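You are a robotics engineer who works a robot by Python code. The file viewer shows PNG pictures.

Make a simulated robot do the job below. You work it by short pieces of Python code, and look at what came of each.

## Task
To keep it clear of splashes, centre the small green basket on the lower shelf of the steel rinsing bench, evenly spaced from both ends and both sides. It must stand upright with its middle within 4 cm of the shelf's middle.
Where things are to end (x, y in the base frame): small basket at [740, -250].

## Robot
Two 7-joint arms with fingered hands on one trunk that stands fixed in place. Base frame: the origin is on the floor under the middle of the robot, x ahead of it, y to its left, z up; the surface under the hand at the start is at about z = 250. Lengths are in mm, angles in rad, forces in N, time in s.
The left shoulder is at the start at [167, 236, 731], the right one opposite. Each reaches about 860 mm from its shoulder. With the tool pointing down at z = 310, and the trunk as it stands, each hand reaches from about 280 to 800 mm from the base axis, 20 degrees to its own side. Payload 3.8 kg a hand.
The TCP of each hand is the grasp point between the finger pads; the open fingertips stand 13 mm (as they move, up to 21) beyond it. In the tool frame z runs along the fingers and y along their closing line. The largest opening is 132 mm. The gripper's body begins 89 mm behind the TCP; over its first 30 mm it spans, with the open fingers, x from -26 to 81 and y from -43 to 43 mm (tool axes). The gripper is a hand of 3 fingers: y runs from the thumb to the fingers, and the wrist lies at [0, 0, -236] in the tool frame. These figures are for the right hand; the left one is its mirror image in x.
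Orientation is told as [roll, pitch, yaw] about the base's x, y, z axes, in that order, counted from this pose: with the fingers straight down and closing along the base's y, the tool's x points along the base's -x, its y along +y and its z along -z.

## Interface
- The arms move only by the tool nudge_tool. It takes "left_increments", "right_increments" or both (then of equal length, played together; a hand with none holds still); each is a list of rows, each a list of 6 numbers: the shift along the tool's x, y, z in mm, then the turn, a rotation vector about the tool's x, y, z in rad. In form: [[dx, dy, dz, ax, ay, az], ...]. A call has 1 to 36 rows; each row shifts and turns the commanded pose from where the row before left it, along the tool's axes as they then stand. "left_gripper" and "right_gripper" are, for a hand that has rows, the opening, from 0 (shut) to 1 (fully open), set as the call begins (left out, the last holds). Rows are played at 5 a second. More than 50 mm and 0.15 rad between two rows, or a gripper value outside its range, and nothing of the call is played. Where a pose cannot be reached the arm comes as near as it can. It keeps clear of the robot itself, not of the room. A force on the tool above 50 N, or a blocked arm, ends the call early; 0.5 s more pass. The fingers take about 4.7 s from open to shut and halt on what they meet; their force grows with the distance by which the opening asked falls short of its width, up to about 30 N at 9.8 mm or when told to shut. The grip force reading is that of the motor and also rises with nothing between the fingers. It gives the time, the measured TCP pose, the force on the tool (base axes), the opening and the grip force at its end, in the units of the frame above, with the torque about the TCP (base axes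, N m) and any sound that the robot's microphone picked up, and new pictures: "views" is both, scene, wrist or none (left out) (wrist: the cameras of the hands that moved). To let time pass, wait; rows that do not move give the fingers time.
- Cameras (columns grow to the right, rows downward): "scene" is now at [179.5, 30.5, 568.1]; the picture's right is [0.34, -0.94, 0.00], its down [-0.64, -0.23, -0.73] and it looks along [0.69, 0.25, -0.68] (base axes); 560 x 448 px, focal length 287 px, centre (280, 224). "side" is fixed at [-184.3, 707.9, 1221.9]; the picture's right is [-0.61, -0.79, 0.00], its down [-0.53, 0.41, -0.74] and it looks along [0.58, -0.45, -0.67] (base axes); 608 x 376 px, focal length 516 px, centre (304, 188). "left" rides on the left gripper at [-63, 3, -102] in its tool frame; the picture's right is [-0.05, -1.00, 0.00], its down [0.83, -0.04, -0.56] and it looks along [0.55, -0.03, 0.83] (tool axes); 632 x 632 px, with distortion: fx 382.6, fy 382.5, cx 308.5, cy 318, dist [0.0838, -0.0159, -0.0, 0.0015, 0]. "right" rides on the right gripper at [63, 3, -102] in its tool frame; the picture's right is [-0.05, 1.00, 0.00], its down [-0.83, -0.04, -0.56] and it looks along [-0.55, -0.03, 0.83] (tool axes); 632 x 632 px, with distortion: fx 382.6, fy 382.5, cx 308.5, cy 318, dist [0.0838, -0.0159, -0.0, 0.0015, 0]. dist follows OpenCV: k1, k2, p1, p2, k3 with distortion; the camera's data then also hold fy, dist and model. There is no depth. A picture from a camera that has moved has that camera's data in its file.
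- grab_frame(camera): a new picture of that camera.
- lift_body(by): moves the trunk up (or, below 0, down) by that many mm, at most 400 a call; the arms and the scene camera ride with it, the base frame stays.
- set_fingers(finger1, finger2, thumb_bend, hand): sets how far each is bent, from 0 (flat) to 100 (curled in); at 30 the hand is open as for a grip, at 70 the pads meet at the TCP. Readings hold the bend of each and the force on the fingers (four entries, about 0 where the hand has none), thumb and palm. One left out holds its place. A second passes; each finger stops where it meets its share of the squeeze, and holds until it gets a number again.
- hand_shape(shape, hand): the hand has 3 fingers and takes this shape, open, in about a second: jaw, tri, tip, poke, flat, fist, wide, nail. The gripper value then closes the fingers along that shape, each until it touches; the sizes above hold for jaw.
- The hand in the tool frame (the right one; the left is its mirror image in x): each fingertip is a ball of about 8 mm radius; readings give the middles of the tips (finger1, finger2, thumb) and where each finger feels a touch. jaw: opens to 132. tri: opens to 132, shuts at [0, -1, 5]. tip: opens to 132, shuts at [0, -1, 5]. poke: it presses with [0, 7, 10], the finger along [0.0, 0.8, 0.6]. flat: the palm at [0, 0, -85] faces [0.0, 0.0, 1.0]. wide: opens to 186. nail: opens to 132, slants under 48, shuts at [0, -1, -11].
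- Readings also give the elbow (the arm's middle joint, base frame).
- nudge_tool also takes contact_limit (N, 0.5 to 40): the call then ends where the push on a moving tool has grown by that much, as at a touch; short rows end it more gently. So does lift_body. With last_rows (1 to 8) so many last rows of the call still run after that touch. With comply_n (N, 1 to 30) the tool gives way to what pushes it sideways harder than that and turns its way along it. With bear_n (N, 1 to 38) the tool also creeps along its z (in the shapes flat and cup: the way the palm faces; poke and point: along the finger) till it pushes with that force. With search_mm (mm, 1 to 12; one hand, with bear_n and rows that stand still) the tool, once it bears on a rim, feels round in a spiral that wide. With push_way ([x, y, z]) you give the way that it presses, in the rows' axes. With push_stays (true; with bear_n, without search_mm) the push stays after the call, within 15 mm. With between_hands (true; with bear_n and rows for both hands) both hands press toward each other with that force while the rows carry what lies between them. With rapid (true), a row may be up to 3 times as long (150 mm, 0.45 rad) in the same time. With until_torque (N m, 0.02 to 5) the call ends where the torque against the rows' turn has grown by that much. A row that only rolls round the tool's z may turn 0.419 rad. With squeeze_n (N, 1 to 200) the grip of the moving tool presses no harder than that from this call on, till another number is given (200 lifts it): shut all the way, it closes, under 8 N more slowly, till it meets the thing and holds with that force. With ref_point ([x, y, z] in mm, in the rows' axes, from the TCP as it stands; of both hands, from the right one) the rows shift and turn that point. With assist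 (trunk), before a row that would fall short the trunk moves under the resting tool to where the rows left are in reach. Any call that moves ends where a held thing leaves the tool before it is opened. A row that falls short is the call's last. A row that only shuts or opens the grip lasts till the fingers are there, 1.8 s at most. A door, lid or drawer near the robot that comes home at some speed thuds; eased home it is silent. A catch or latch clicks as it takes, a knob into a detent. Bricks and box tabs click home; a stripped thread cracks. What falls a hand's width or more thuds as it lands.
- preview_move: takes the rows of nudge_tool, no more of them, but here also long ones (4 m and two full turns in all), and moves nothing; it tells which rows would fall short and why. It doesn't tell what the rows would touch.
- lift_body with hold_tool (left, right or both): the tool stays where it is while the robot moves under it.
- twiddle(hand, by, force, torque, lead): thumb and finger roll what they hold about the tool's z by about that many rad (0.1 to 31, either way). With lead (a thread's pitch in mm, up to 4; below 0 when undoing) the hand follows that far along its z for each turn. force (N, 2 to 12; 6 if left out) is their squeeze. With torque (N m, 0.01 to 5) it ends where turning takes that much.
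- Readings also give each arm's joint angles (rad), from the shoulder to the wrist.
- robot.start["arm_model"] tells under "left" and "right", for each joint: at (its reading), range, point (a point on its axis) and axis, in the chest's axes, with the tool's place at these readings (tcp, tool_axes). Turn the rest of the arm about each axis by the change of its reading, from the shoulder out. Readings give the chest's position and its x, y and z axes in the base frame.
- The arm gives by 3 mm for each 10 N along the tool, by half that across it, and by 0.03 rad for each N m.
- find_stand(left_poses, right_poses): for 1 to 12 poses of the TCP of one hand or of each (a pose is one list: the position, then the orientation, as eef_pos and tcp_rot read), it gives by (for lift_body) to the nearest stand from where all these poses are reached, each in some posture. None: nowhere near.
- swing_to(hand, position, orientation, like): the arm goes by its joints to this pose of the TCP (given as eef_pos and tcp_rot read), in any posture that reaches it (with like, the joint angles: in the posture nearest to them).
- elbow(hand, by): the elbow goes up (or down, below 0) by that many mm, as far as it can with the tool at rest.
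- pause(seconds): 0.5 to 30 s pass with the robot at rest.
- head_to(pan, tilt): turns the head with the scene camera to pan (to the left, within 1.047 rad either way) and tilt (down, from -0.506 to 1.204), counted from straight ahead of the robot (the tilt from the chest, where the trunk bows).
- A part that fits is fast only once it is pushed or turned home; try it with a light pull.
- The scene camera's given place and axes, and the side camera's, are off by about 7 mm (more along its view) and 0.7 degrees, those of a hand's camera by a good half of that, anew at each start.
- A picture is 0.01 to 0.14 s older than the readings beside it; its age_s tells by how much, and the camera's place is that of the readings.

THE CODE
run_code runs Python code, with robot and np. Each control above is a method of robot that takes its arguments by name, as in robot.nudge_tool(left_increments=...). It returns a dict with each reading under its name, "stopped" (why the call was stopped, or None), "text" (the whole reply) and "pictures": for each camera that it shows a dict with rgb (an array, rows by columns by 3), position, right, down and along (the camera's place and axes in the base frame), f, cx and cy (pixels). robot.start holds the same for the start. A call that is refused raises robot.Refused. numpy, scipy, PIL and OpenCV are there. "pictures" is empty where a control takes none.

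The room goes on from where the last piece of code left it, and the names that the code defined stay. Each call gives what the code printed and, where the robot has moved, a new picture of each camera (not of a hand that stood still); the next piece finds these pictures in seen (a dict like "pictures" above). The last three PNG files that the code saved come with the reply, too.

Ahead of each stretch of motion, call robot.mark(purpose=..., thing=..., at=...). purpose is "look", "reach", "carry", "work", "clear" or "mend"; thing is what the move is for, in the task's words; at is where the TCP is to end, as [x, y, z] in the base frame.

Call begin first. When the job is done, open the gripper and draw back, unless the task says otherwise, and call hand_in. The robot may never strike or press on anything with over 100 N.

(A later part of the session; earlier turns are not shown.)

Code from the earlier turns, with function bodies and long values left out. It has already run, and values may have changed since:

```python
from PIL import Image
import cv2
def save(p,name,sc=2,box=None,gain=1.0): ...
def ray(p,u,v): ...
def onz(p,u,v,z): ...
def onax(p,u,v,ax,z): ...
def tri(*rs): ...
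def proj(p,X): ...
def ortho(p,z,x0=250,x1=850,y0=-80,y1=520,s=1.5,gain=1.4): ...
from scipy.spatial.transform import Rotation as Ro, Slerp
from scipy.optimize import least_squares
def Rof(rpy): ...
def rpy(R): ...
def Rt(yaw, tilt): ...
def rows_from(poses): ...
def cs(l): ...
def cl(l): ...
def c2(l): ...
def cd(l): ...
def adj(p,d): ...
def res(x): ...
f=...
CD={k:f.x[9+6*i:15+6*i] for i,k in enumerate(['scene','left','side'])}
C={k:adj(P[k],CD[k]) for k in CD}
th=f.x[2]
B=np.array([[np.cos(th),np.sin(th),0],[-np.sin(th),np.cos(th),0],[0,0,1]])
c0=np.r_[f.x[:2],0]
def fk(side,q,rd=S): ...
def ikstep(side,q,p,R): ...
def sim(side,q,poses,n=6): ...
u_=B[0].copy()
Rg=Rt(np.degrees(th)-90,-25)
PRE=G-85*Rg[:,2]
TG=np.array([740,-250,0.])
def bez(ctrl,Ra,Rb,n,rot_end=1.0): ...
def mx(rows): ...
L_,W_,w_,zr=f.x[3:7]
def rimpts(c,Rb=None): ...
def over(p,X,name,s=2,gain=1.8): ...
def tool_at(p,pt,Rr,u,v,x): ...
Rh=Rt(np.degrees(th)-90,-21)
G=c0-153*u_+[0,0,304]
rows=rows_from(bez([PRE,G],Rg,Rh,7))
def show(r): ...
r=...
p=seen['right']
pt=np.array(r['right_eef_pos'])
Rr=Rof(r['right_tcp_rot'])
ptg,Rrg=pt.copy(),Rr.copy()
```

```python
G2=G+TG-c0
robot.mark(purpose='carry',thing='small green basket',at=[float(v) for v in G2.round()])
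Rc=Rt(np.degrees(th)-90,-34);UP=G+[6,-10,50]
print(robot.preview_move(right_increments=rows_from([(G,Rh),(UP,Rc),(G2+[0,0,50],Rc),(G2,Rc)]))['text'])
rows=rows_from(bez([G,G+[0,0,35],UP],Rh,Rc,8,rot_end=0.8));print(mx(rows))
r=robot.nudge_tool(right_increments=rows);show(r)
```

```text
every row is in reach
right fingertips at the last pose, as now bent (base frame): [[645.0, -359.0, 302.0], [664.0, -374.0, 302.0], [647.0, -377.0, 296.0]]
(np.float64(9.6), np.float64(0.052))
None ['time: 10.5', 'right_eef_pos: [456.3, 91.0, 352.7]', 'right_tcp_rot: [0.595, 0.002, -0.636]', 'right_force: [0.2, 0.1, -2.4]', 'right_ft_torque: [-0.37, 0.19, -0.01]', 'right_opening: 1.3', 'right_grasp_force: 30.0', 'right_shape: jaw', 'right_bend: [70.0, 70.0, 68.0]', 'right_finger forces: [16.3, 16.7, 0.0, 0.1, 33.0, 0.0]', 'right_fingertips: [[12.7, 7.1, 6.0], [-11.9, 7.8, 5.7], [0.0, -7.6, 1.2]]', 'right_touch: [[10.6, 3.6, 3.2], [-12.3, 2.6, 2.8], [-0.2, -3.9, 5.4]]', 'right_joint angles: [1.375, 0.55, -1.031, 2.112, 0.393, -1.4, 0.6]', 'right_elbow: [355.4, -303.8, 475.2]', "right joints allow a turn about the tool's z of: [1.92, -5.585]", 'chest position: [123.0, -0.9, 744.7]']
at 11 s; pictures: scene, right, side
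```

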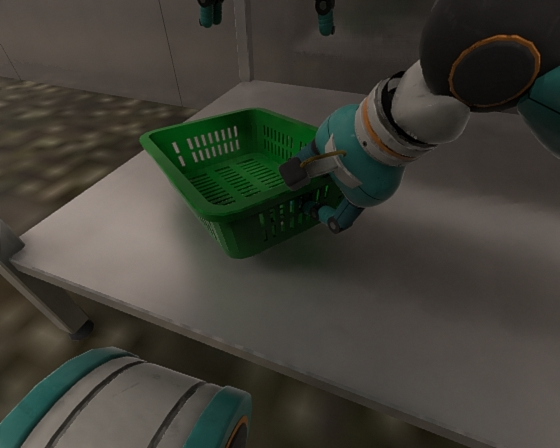

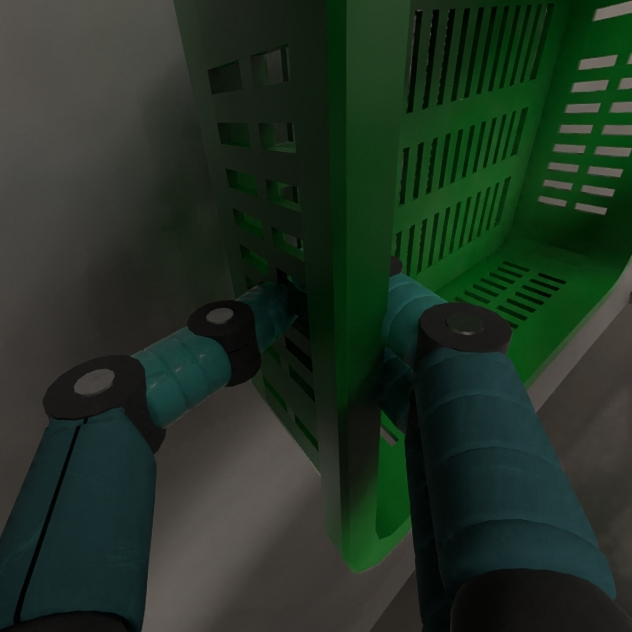

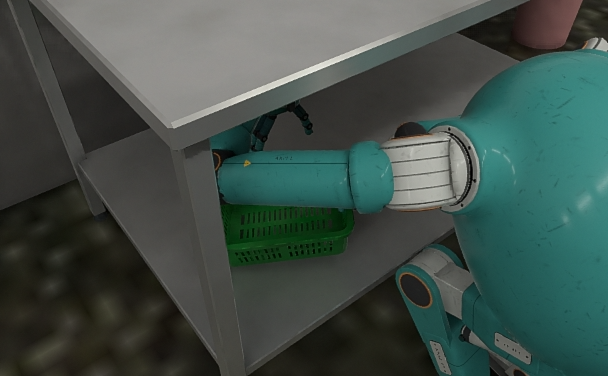

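```python
save(seen['scene'],'a.png',5,box=(125,90,375,280),gain=2.0);save(seen['side'],'b.png',7,box=(210,190,370,290),gain=2)
pt=np.array(r['right_eef_pos']);Rr=Rof(r['right_tcp_rot'])
piv_b=B@(ptg+4*Rrg[:,2]-c0)-[0,0,zr]
def bpose(pt,Rr,droop):
    Rb=B.T@Ro.from_euler('y',droop,degrees=True).as_matrix();return pt+4*Rr[:,2]-Rb@piv_b,Rb
for d in (0,4,6,8,10):
    c,Rb=bpose(pt,Rr,d);print(d,proj(adj(seen['scene'],CD['scene']),[c+Rb@[149.7,66.7,306.3-zr],c+Rb@[145.8,63.8,280-zr]]).__sub__([125,90]).__mul__(5).round().tolist(),'far foot z',(c+Rb@[138,0,249-zr])[2].round())
```

```text
0 [[225.0, 171.0], [255.0, 242.0]] far foot z 299.0
4 [[240.0, 227.0], [270.0, 296.0]] far foot z 279.0
6 [[248.0, 254.0], [277.0, 322.0]] far foot z 269.0
8 [[255.0, 281.0], [285.0, 348.0]] far foot z 259.0
10 [[263.0, 308.0], [293.0, 374.0]] far foot z 249.0
at 11 s; pictures: a.png, b.png
```

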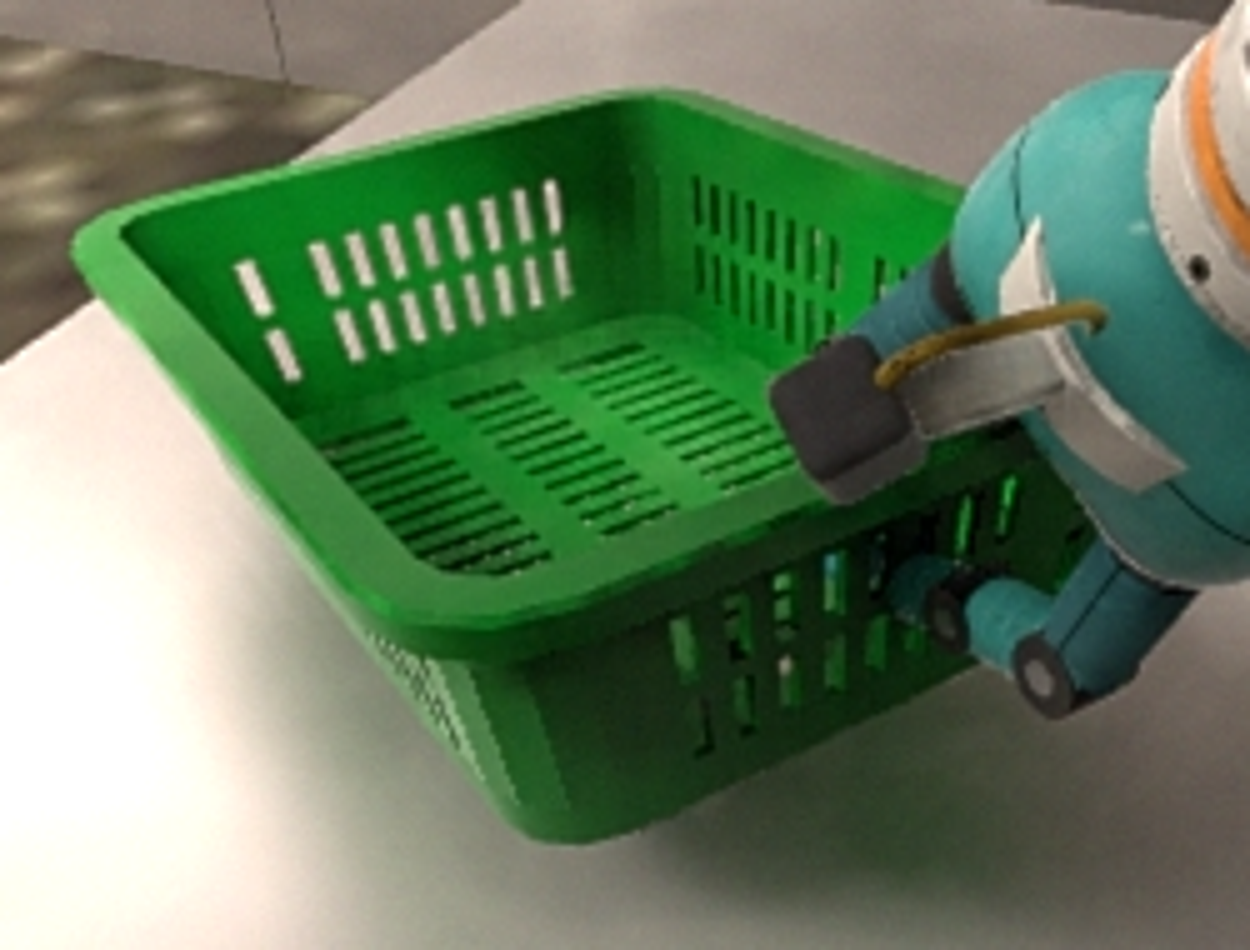

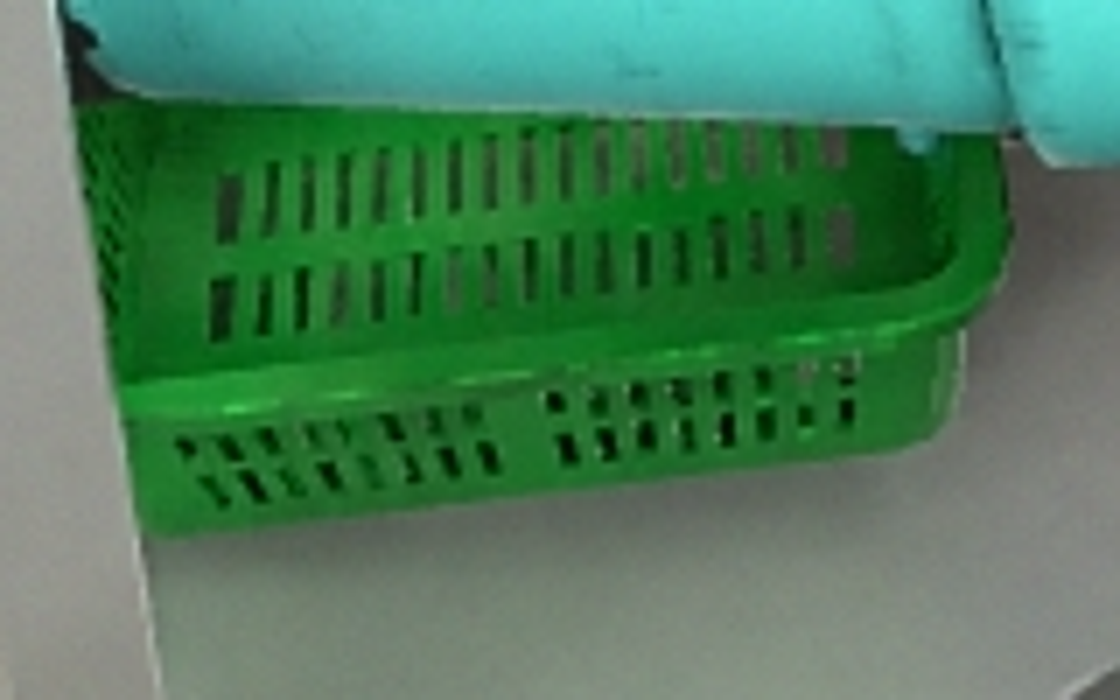

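```python
Rd=Rt(np.degrees(th)-90,-40);G2=G+TG-c0;OV=G2+[0,0,18]
path=bez([UP,UP+[20,-50,35],G2+[-5,10,95],OV],Rc,Rd,26,rot_end=0.15)
rows=rows_from(path);print(mx(rows),[int(p[2]) for p,_ in path])
pv=robot.preview_move(right_increments=rows);print(pv['text'])
if 'every row is in reach' in pv['text']:
    r=robot.nudge_tool(right_increments=rows);show(r)
```

```text
(np.float64(30.0), np.float64(0.027)) [354, 355, 357, 361, 364, 367, 370, 373, 375, 377, 379, 380, 380, 380, 379, 377, 375, 372, 369, 364, 359, 353, 346, 338, 330, 324, 322]
every row is in reach
right fingertips at the last pose, as now bent (base frame): [[646.0, -358.0, 321.0], [666.0, -372.0, 321.0], [647.0, -376.0, 315.0]]
None ['time: 16.0', 'right_eef_pos: [649.7, -371.6, 326.1]', 'right_tcp_rot: [0.705, 0.0, -0.644]', 'right_force: [-3.0, 1.8, 6.7]', 'right_ft_torque: [0.23, 0.02, 0.14]', 'right_opening: 1.0', 'right_grasp_force: 30.2', 'right_shape: jaw', 'right_bend: [71.0, 70.0, 68.0]', 'right_finger forces: [16.5, 18.1, 0.0, 0.1, 39.8, 0.0]', 'right_fingertips: [[11.9, 5.7, 4.4], [-11.9, 7.8, 5.7], [0.0, -7.6, 1.2]]', 'right_touch: [[11.0, 2.2, 2.7], [-12.1, 3.5, 3.1], [0.6, -5.3, -1.8]]', 'right_joint angles: [1.094, 1.386, -0.614, 1.344, 2.073, -0.731, -1.154]', 'right_elbow: [285.7, -520.2, 626.2]', "right joints allow a turn about the tool's z of: [4.538, -1.92]", 'chest position: [122.7, 0.2, 743.5]']
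at 16 s; pictures: scene, right, side
```

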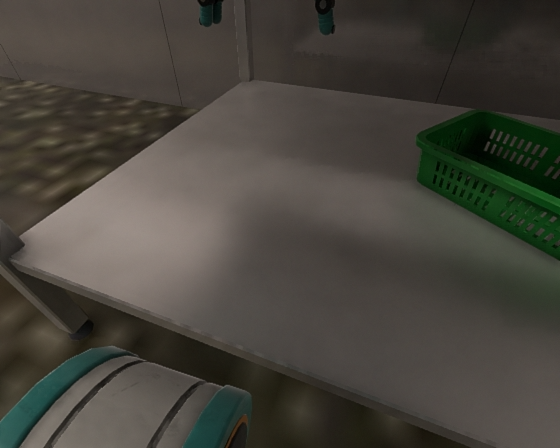

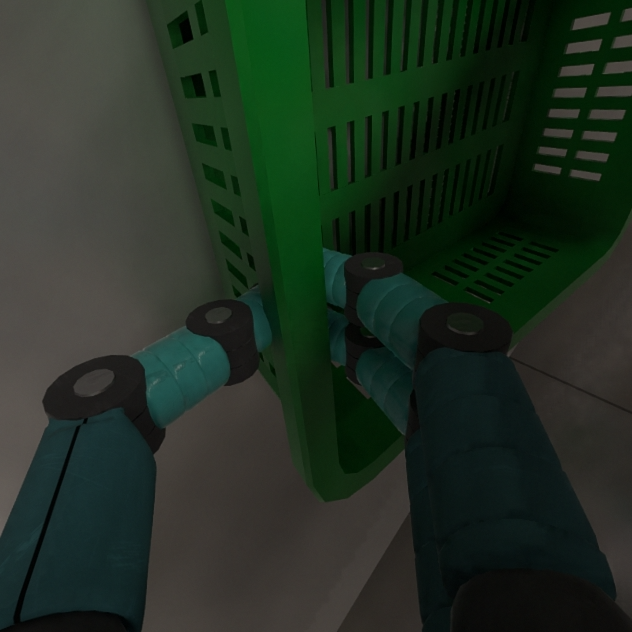

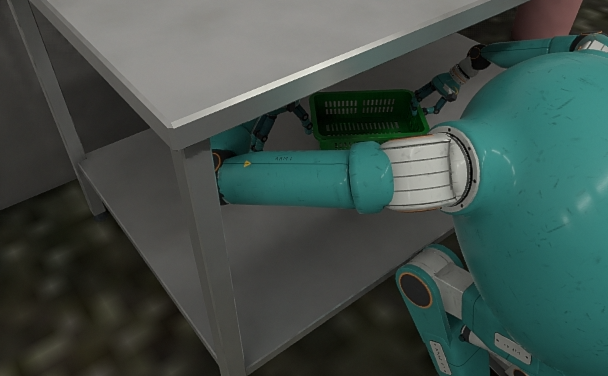

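```python
def over2(p,X,name,box,s,gain=2.2):
    im=Image.fromarray(np.clip(p['rgb']*gain,0,255).astype(np.uint8)).crop(box);im=np.array(im.resize((im.width*s,im.height*s),Image.BICUBIC))
    for u,v in proj(p,X):cv2.circle(im,(int((u-box[0])*s),int((v-box[1])*s)),2,(255,0,0),-1)
    Image.fromarray(im).save(name)
X=rimpts(TG+[0,0,zr])
over2(adj(seen['scene'],CD['scene']),X,'a.png',(390,90,560,280),6)
over2(adj(seen['side'],CD['side']),X,'b.png',(295,60,475,170),7)
over(seen['right'],X,'c.png',gain=2.5)
```

```text
at 16 s; pictures: a.png, b.png, c.png
```

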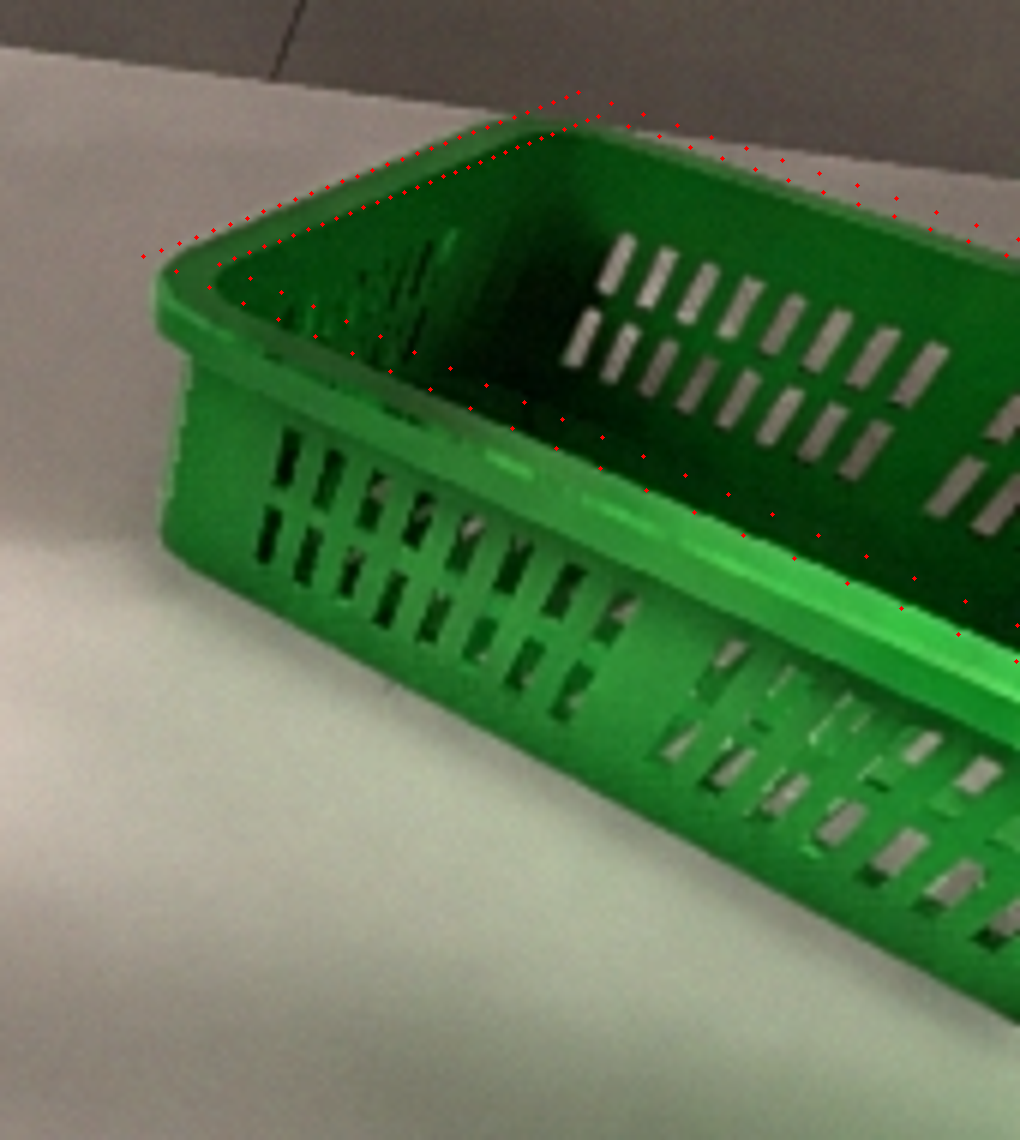

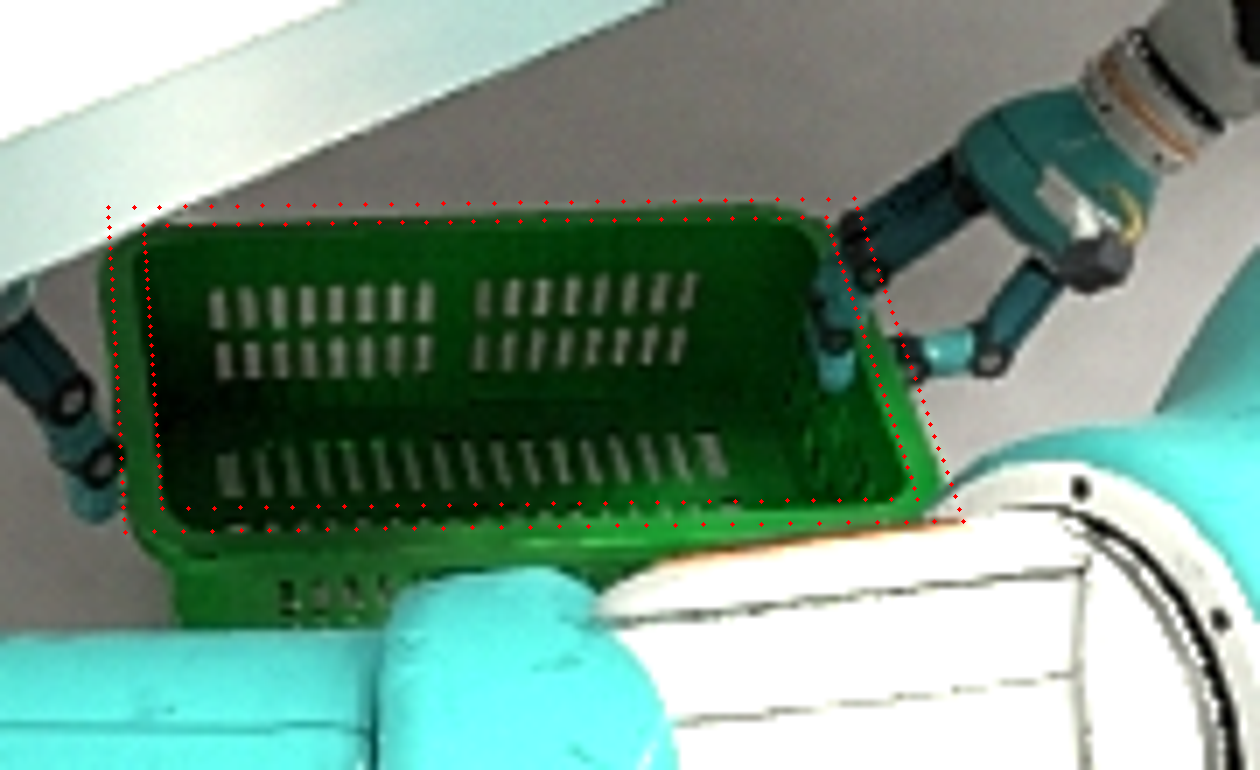

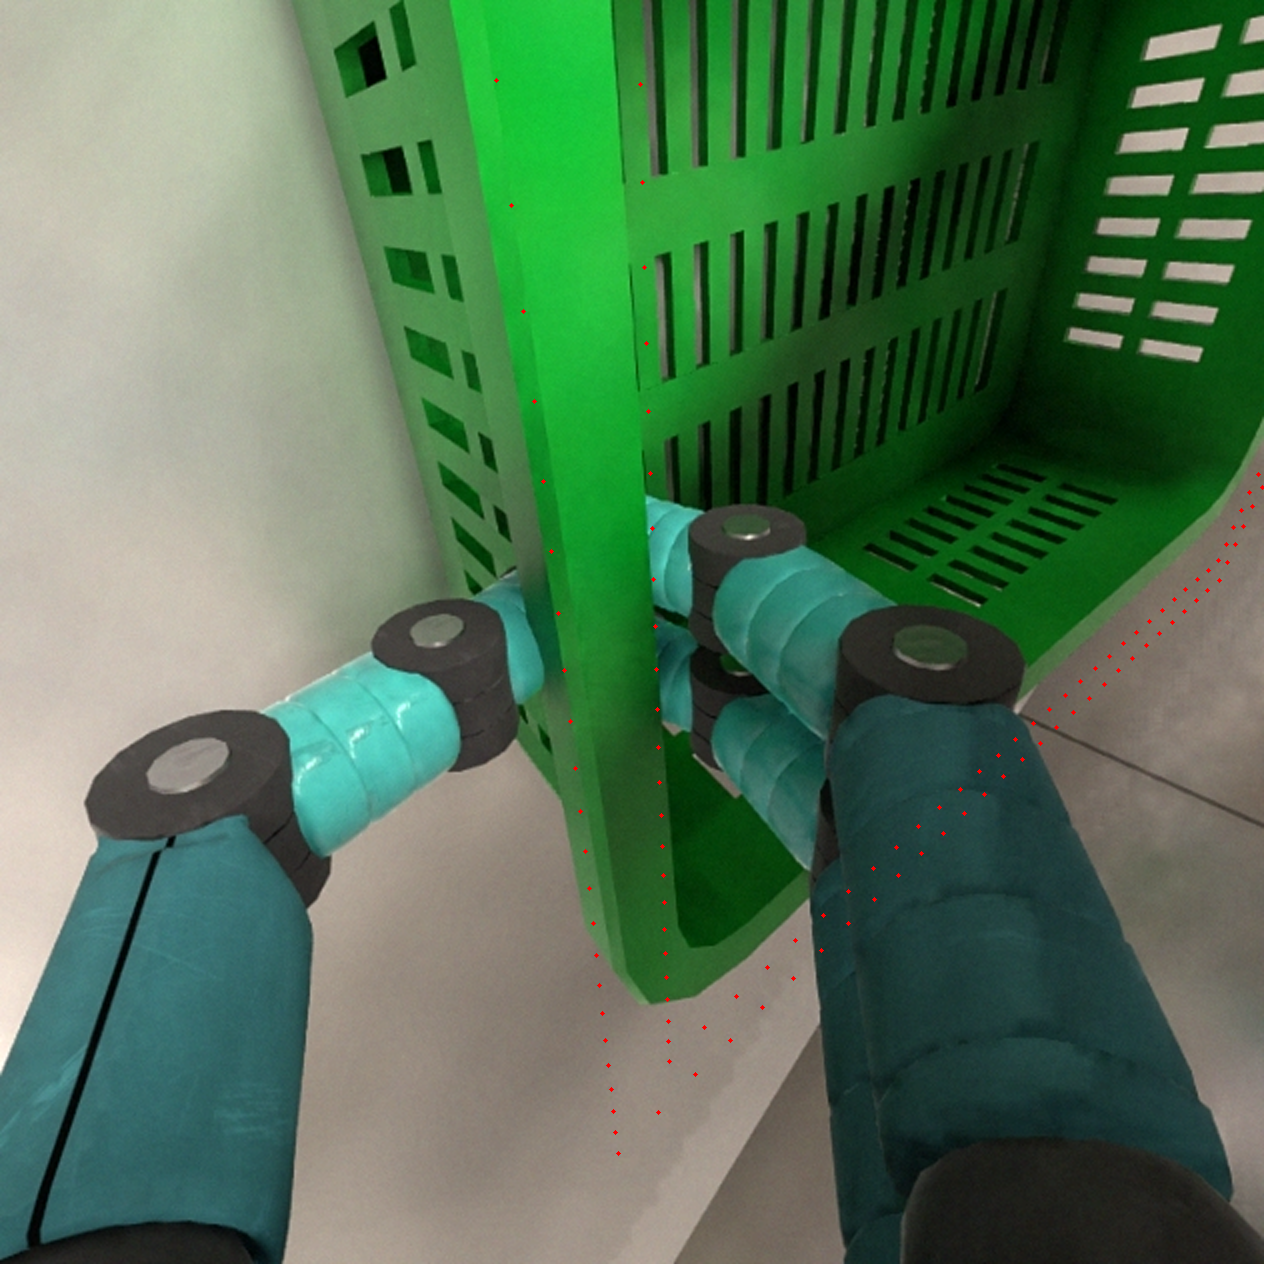

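```python
def ca(l): return [(390+u/6,90+v/6) for u,v in l]
def cb(l): return [(295+u/7,60+v/7) for u,v in l]
def fitrim(p,ob):
    def rs(x):
        ax=[np.array([np.cos(x[2]),np.sin(x[2])]),np.array([-np.sin(x[2]),np.cos(x[2])])]
        return [s*(onz(p,u,v,zr)[:2]-x[:2])@ax[a]-([L_,W_][a]/2-(0 if out else w_)) for a,s,out,ps in ob for u,v in ps]
    g=least_squares(rs,[740,-250,th]);return g.x[:2].round(1),np.degrees(g.x[2]).round(1),np.std(g.fun).round(1)
print('scene',fitrim(adj(seen['scene'],CD['scene']),[(0,1,1,ca([(200,243),(480,127)])),(0,1,0,ca([(235,265),(500,148)])),(1,-1,1,ca([(650,137),(1010,255)])),(1,1,0,ca([(260,320),(600,468),(1015,650)]))]))
print('side',fitrim(adj(seen['side'],CD['side']),[(0,1,1,cb([(101,280),(122,480)])),(0,1,0,cb([(136,280),(157,490)])),(1,-1,1,cb([(220,216),(750,203)])),(1,1,0,cb([(220,531),(860,506)])),(0,-1,1,cb([(928,450)])),(0,-1,0,cb([(890,460)]))]))
print('right',fitrim(seen['right'],[(0,-1,0,c2([(612,10),(640,400),(672,880)])),(1,-1,1,c2([(1050,675),(1200,535),(780,930)]))]))
```

```text
scene (array([ 728.8, -241.7]), np.float64(55.6), np.float64(0.8))
side (array([ 736.5, -241.7]), np.float64(54.9), np.float64(2.4))
right (array([ 710.5, -230.1]), np.float64(57.3), np.float64(1.2))
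at 16 s; pictures: none, as the robot has not moved
```

```python
A0=OV+[0,0,4];END=A0+125*(np.sin(np.radians(27))*-u_+[0,0,np.cos(np.radians(27))]);Re=Rt(np.degrees(th)-90,-30)
path=[(OV+np.array([0,0,4.])*t,Rd) for t in np.linspace(0,1,10)]+bez([A0,END],Rd,Re,13)[1:]
rows=rows_from(path);print(mx(rows),END)
sim('right',r['right_joint angles'],[(A0,Rd),(END,Re)],n=3)
pv=robot.preview_move(right_increments=rows);print(pv['text'])
if 'every row is in reach' in pv['text']:
    robot.mark(purpose='clear',thing='small green basket',at=[float(v) for v in END.round()])
    r=robot.nudge_tool(right_increments=rows,right_gripper=1.0,views='both');show(r)
    Q=r['pictures'];print(Q.keys())
```

```text
(np.float64(14.4), np.float64(0.02)) [ 614.77552361 -418.26584574  437.37581552]
[ 615. -418.  437.] [ 1.09  1.75 -0.59  1.57  2.11 -0.86 -0.94] elbow [ 264. -546.  741.] wrist [ 544. -513.  642.]
every row is in reach
right fingertips at the last pose, as now bent (base frame): [[611.0, -405.0, 435.0], [632.0, -418.0, 435.0], [613.0, -423.0, 431.0]]
None ['time: 22.7', 'right_eef_pos: [615.2, -418.2, 436.9]', 'right_tcp_rot: [0.523, 0.001, -0.641]', 'right_force: [-0.3, 0.2, -0.3]', 'right_ft_torque: [0.0, -0.02, -0.01]', 'right_opening: 130.5', 'right_grasp_force: 0.0', 'right_shape: jaw', 'right_bend: [30.0, 30.0, 31.0]', 'right_finger forces: [0.0, 0.0, 0.1, 0.1, 0.1, 0.0]', 'right_fingertips: [[12.2, 73.7, 5.0], [-11.9, 73.4, 5.7], [0.7, -75.0, 3.3]]', 'right_joint angles: [1.056, 1.738, -0.541, 1.562, 2.091, -0.878, -0.934]', 'right_elbow: [262.6, -543.9, 736.8]', "right joints allow a turn about the tool's z of: [4.014, -2.094]", 'chest position: [123.1, 0.0, 743.4]']
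dict_keys(['scene', 'right'])
at 23 s; pictures: scene, right, side
```

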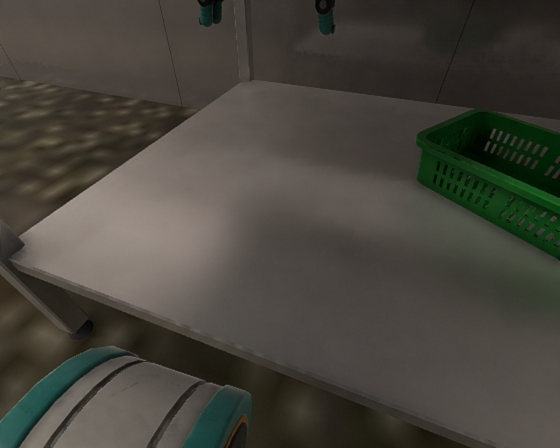

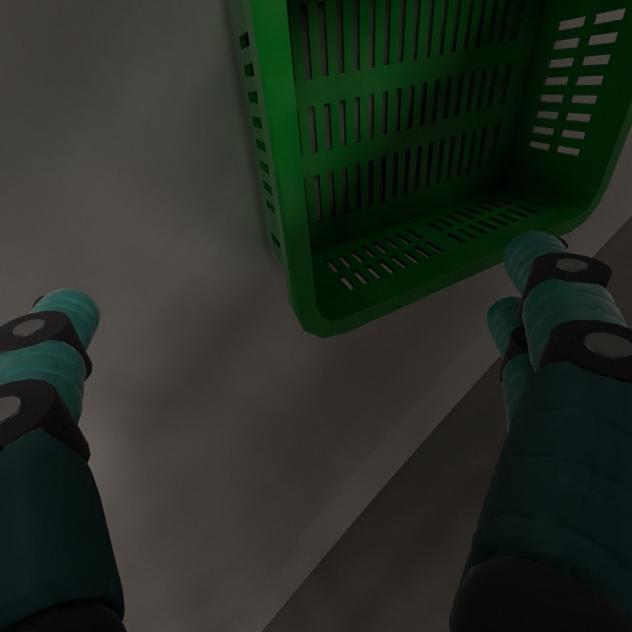

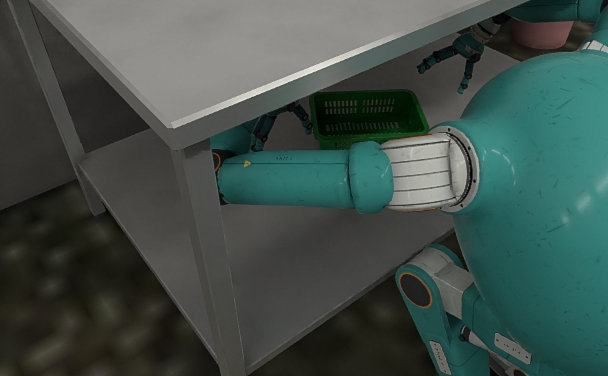

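```python
Rb=Ro.from_euler('z',55.2,degrees=True).as_matrix();X=rimpts(np.array([733,-242,zr]),Rb)
over2(adj(seen['scene'],CD['scene']),X,'a.png',(390,90,560,280),6)
over2(adj(seen['side'],CD['side']),X,'b.png',(295,60,475,170),7)
over(seen['right'],X,'c.png',gain=2.5)
print('right',fitrim(seen['right'],[(0,-1,0,[(287,5),(303,160),(316,300)]),(1,-1,1,[(345,333),(490,266),(575,228)])]))
print('back edge',[onz(seen['right'],u,v,249).round() for u,v in [(265,630),(480,380),(625,222)]])
```

```text
right (array([ 716.4, -233.5]), np.float64(56.9), np.float64(0.6))
back edge [array([1173., -853.,  249.]), array([1165., -323.,  249.]), array([1154.,   -0.,  249.])]
at 23 s; pictures: a.png, b.png, c.png
```

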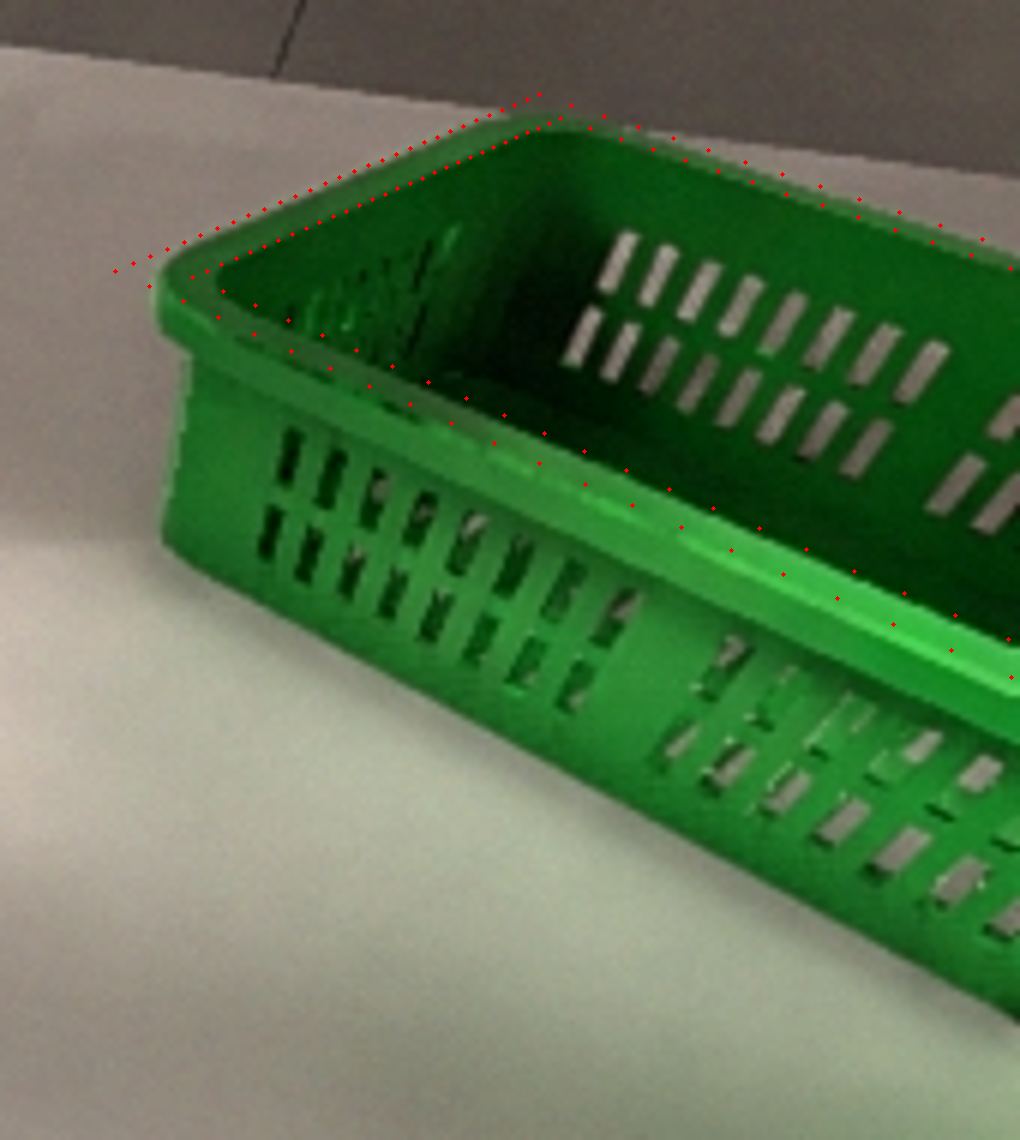

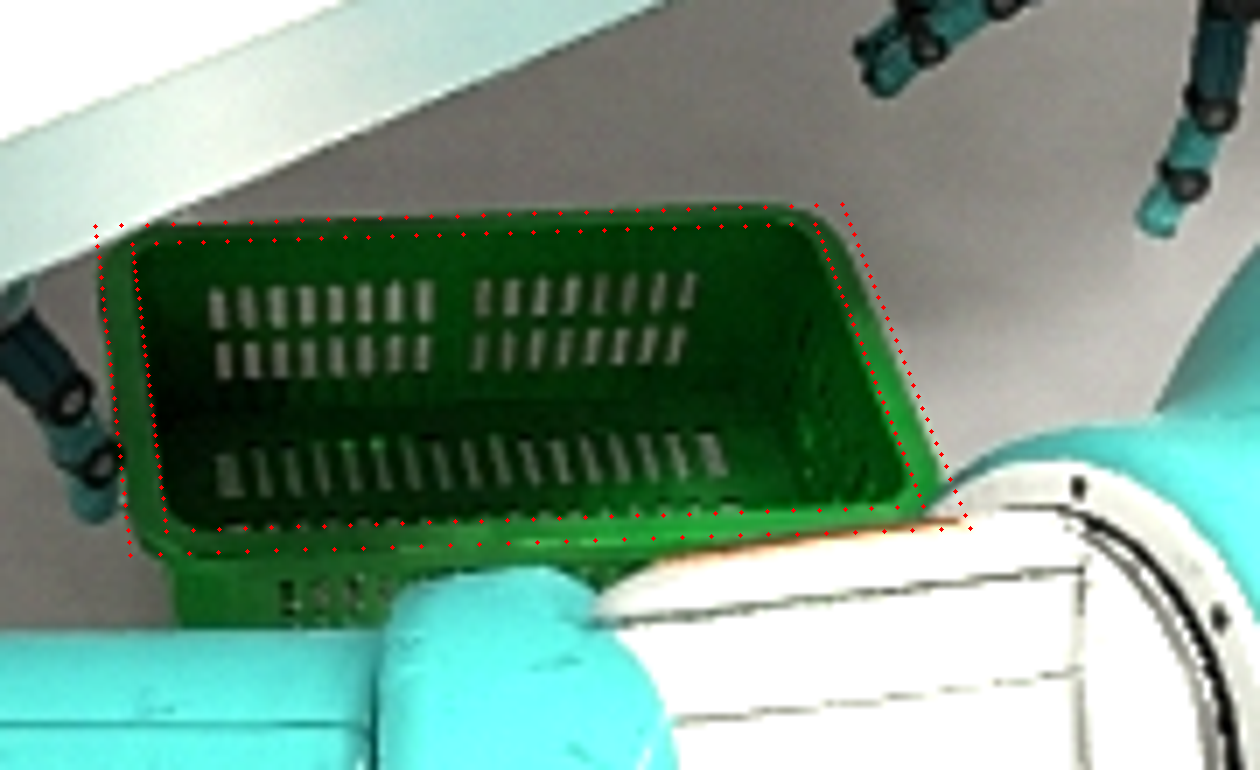

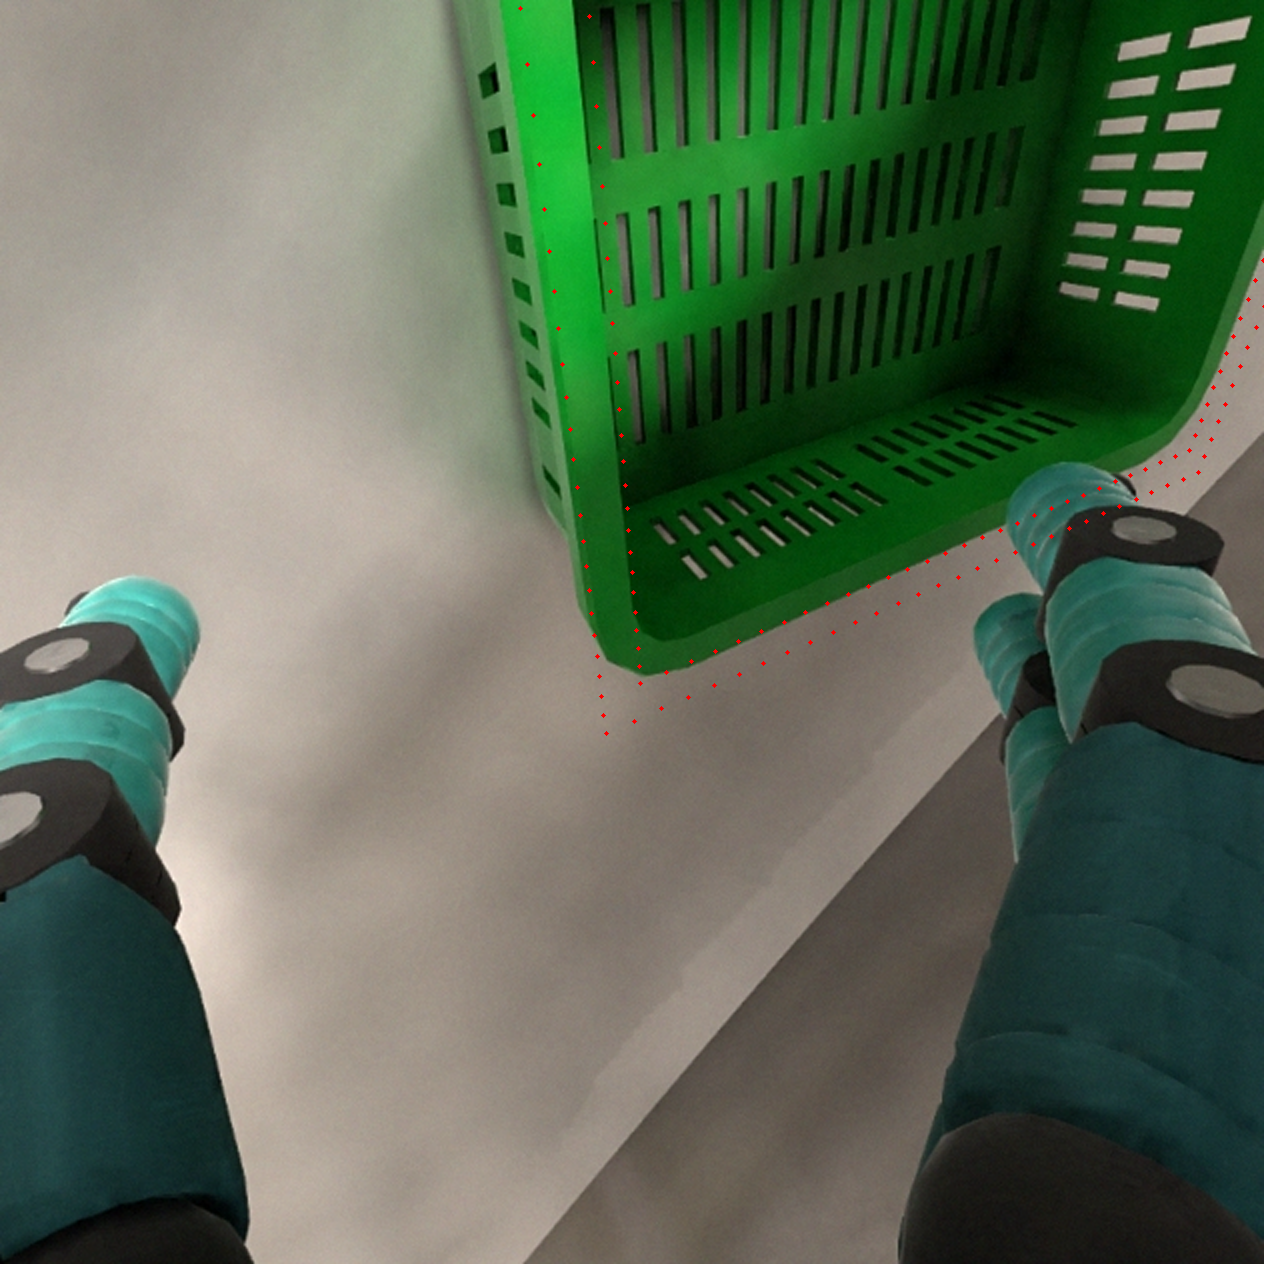

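Request:
hand_in()

```text
Handed in.
```

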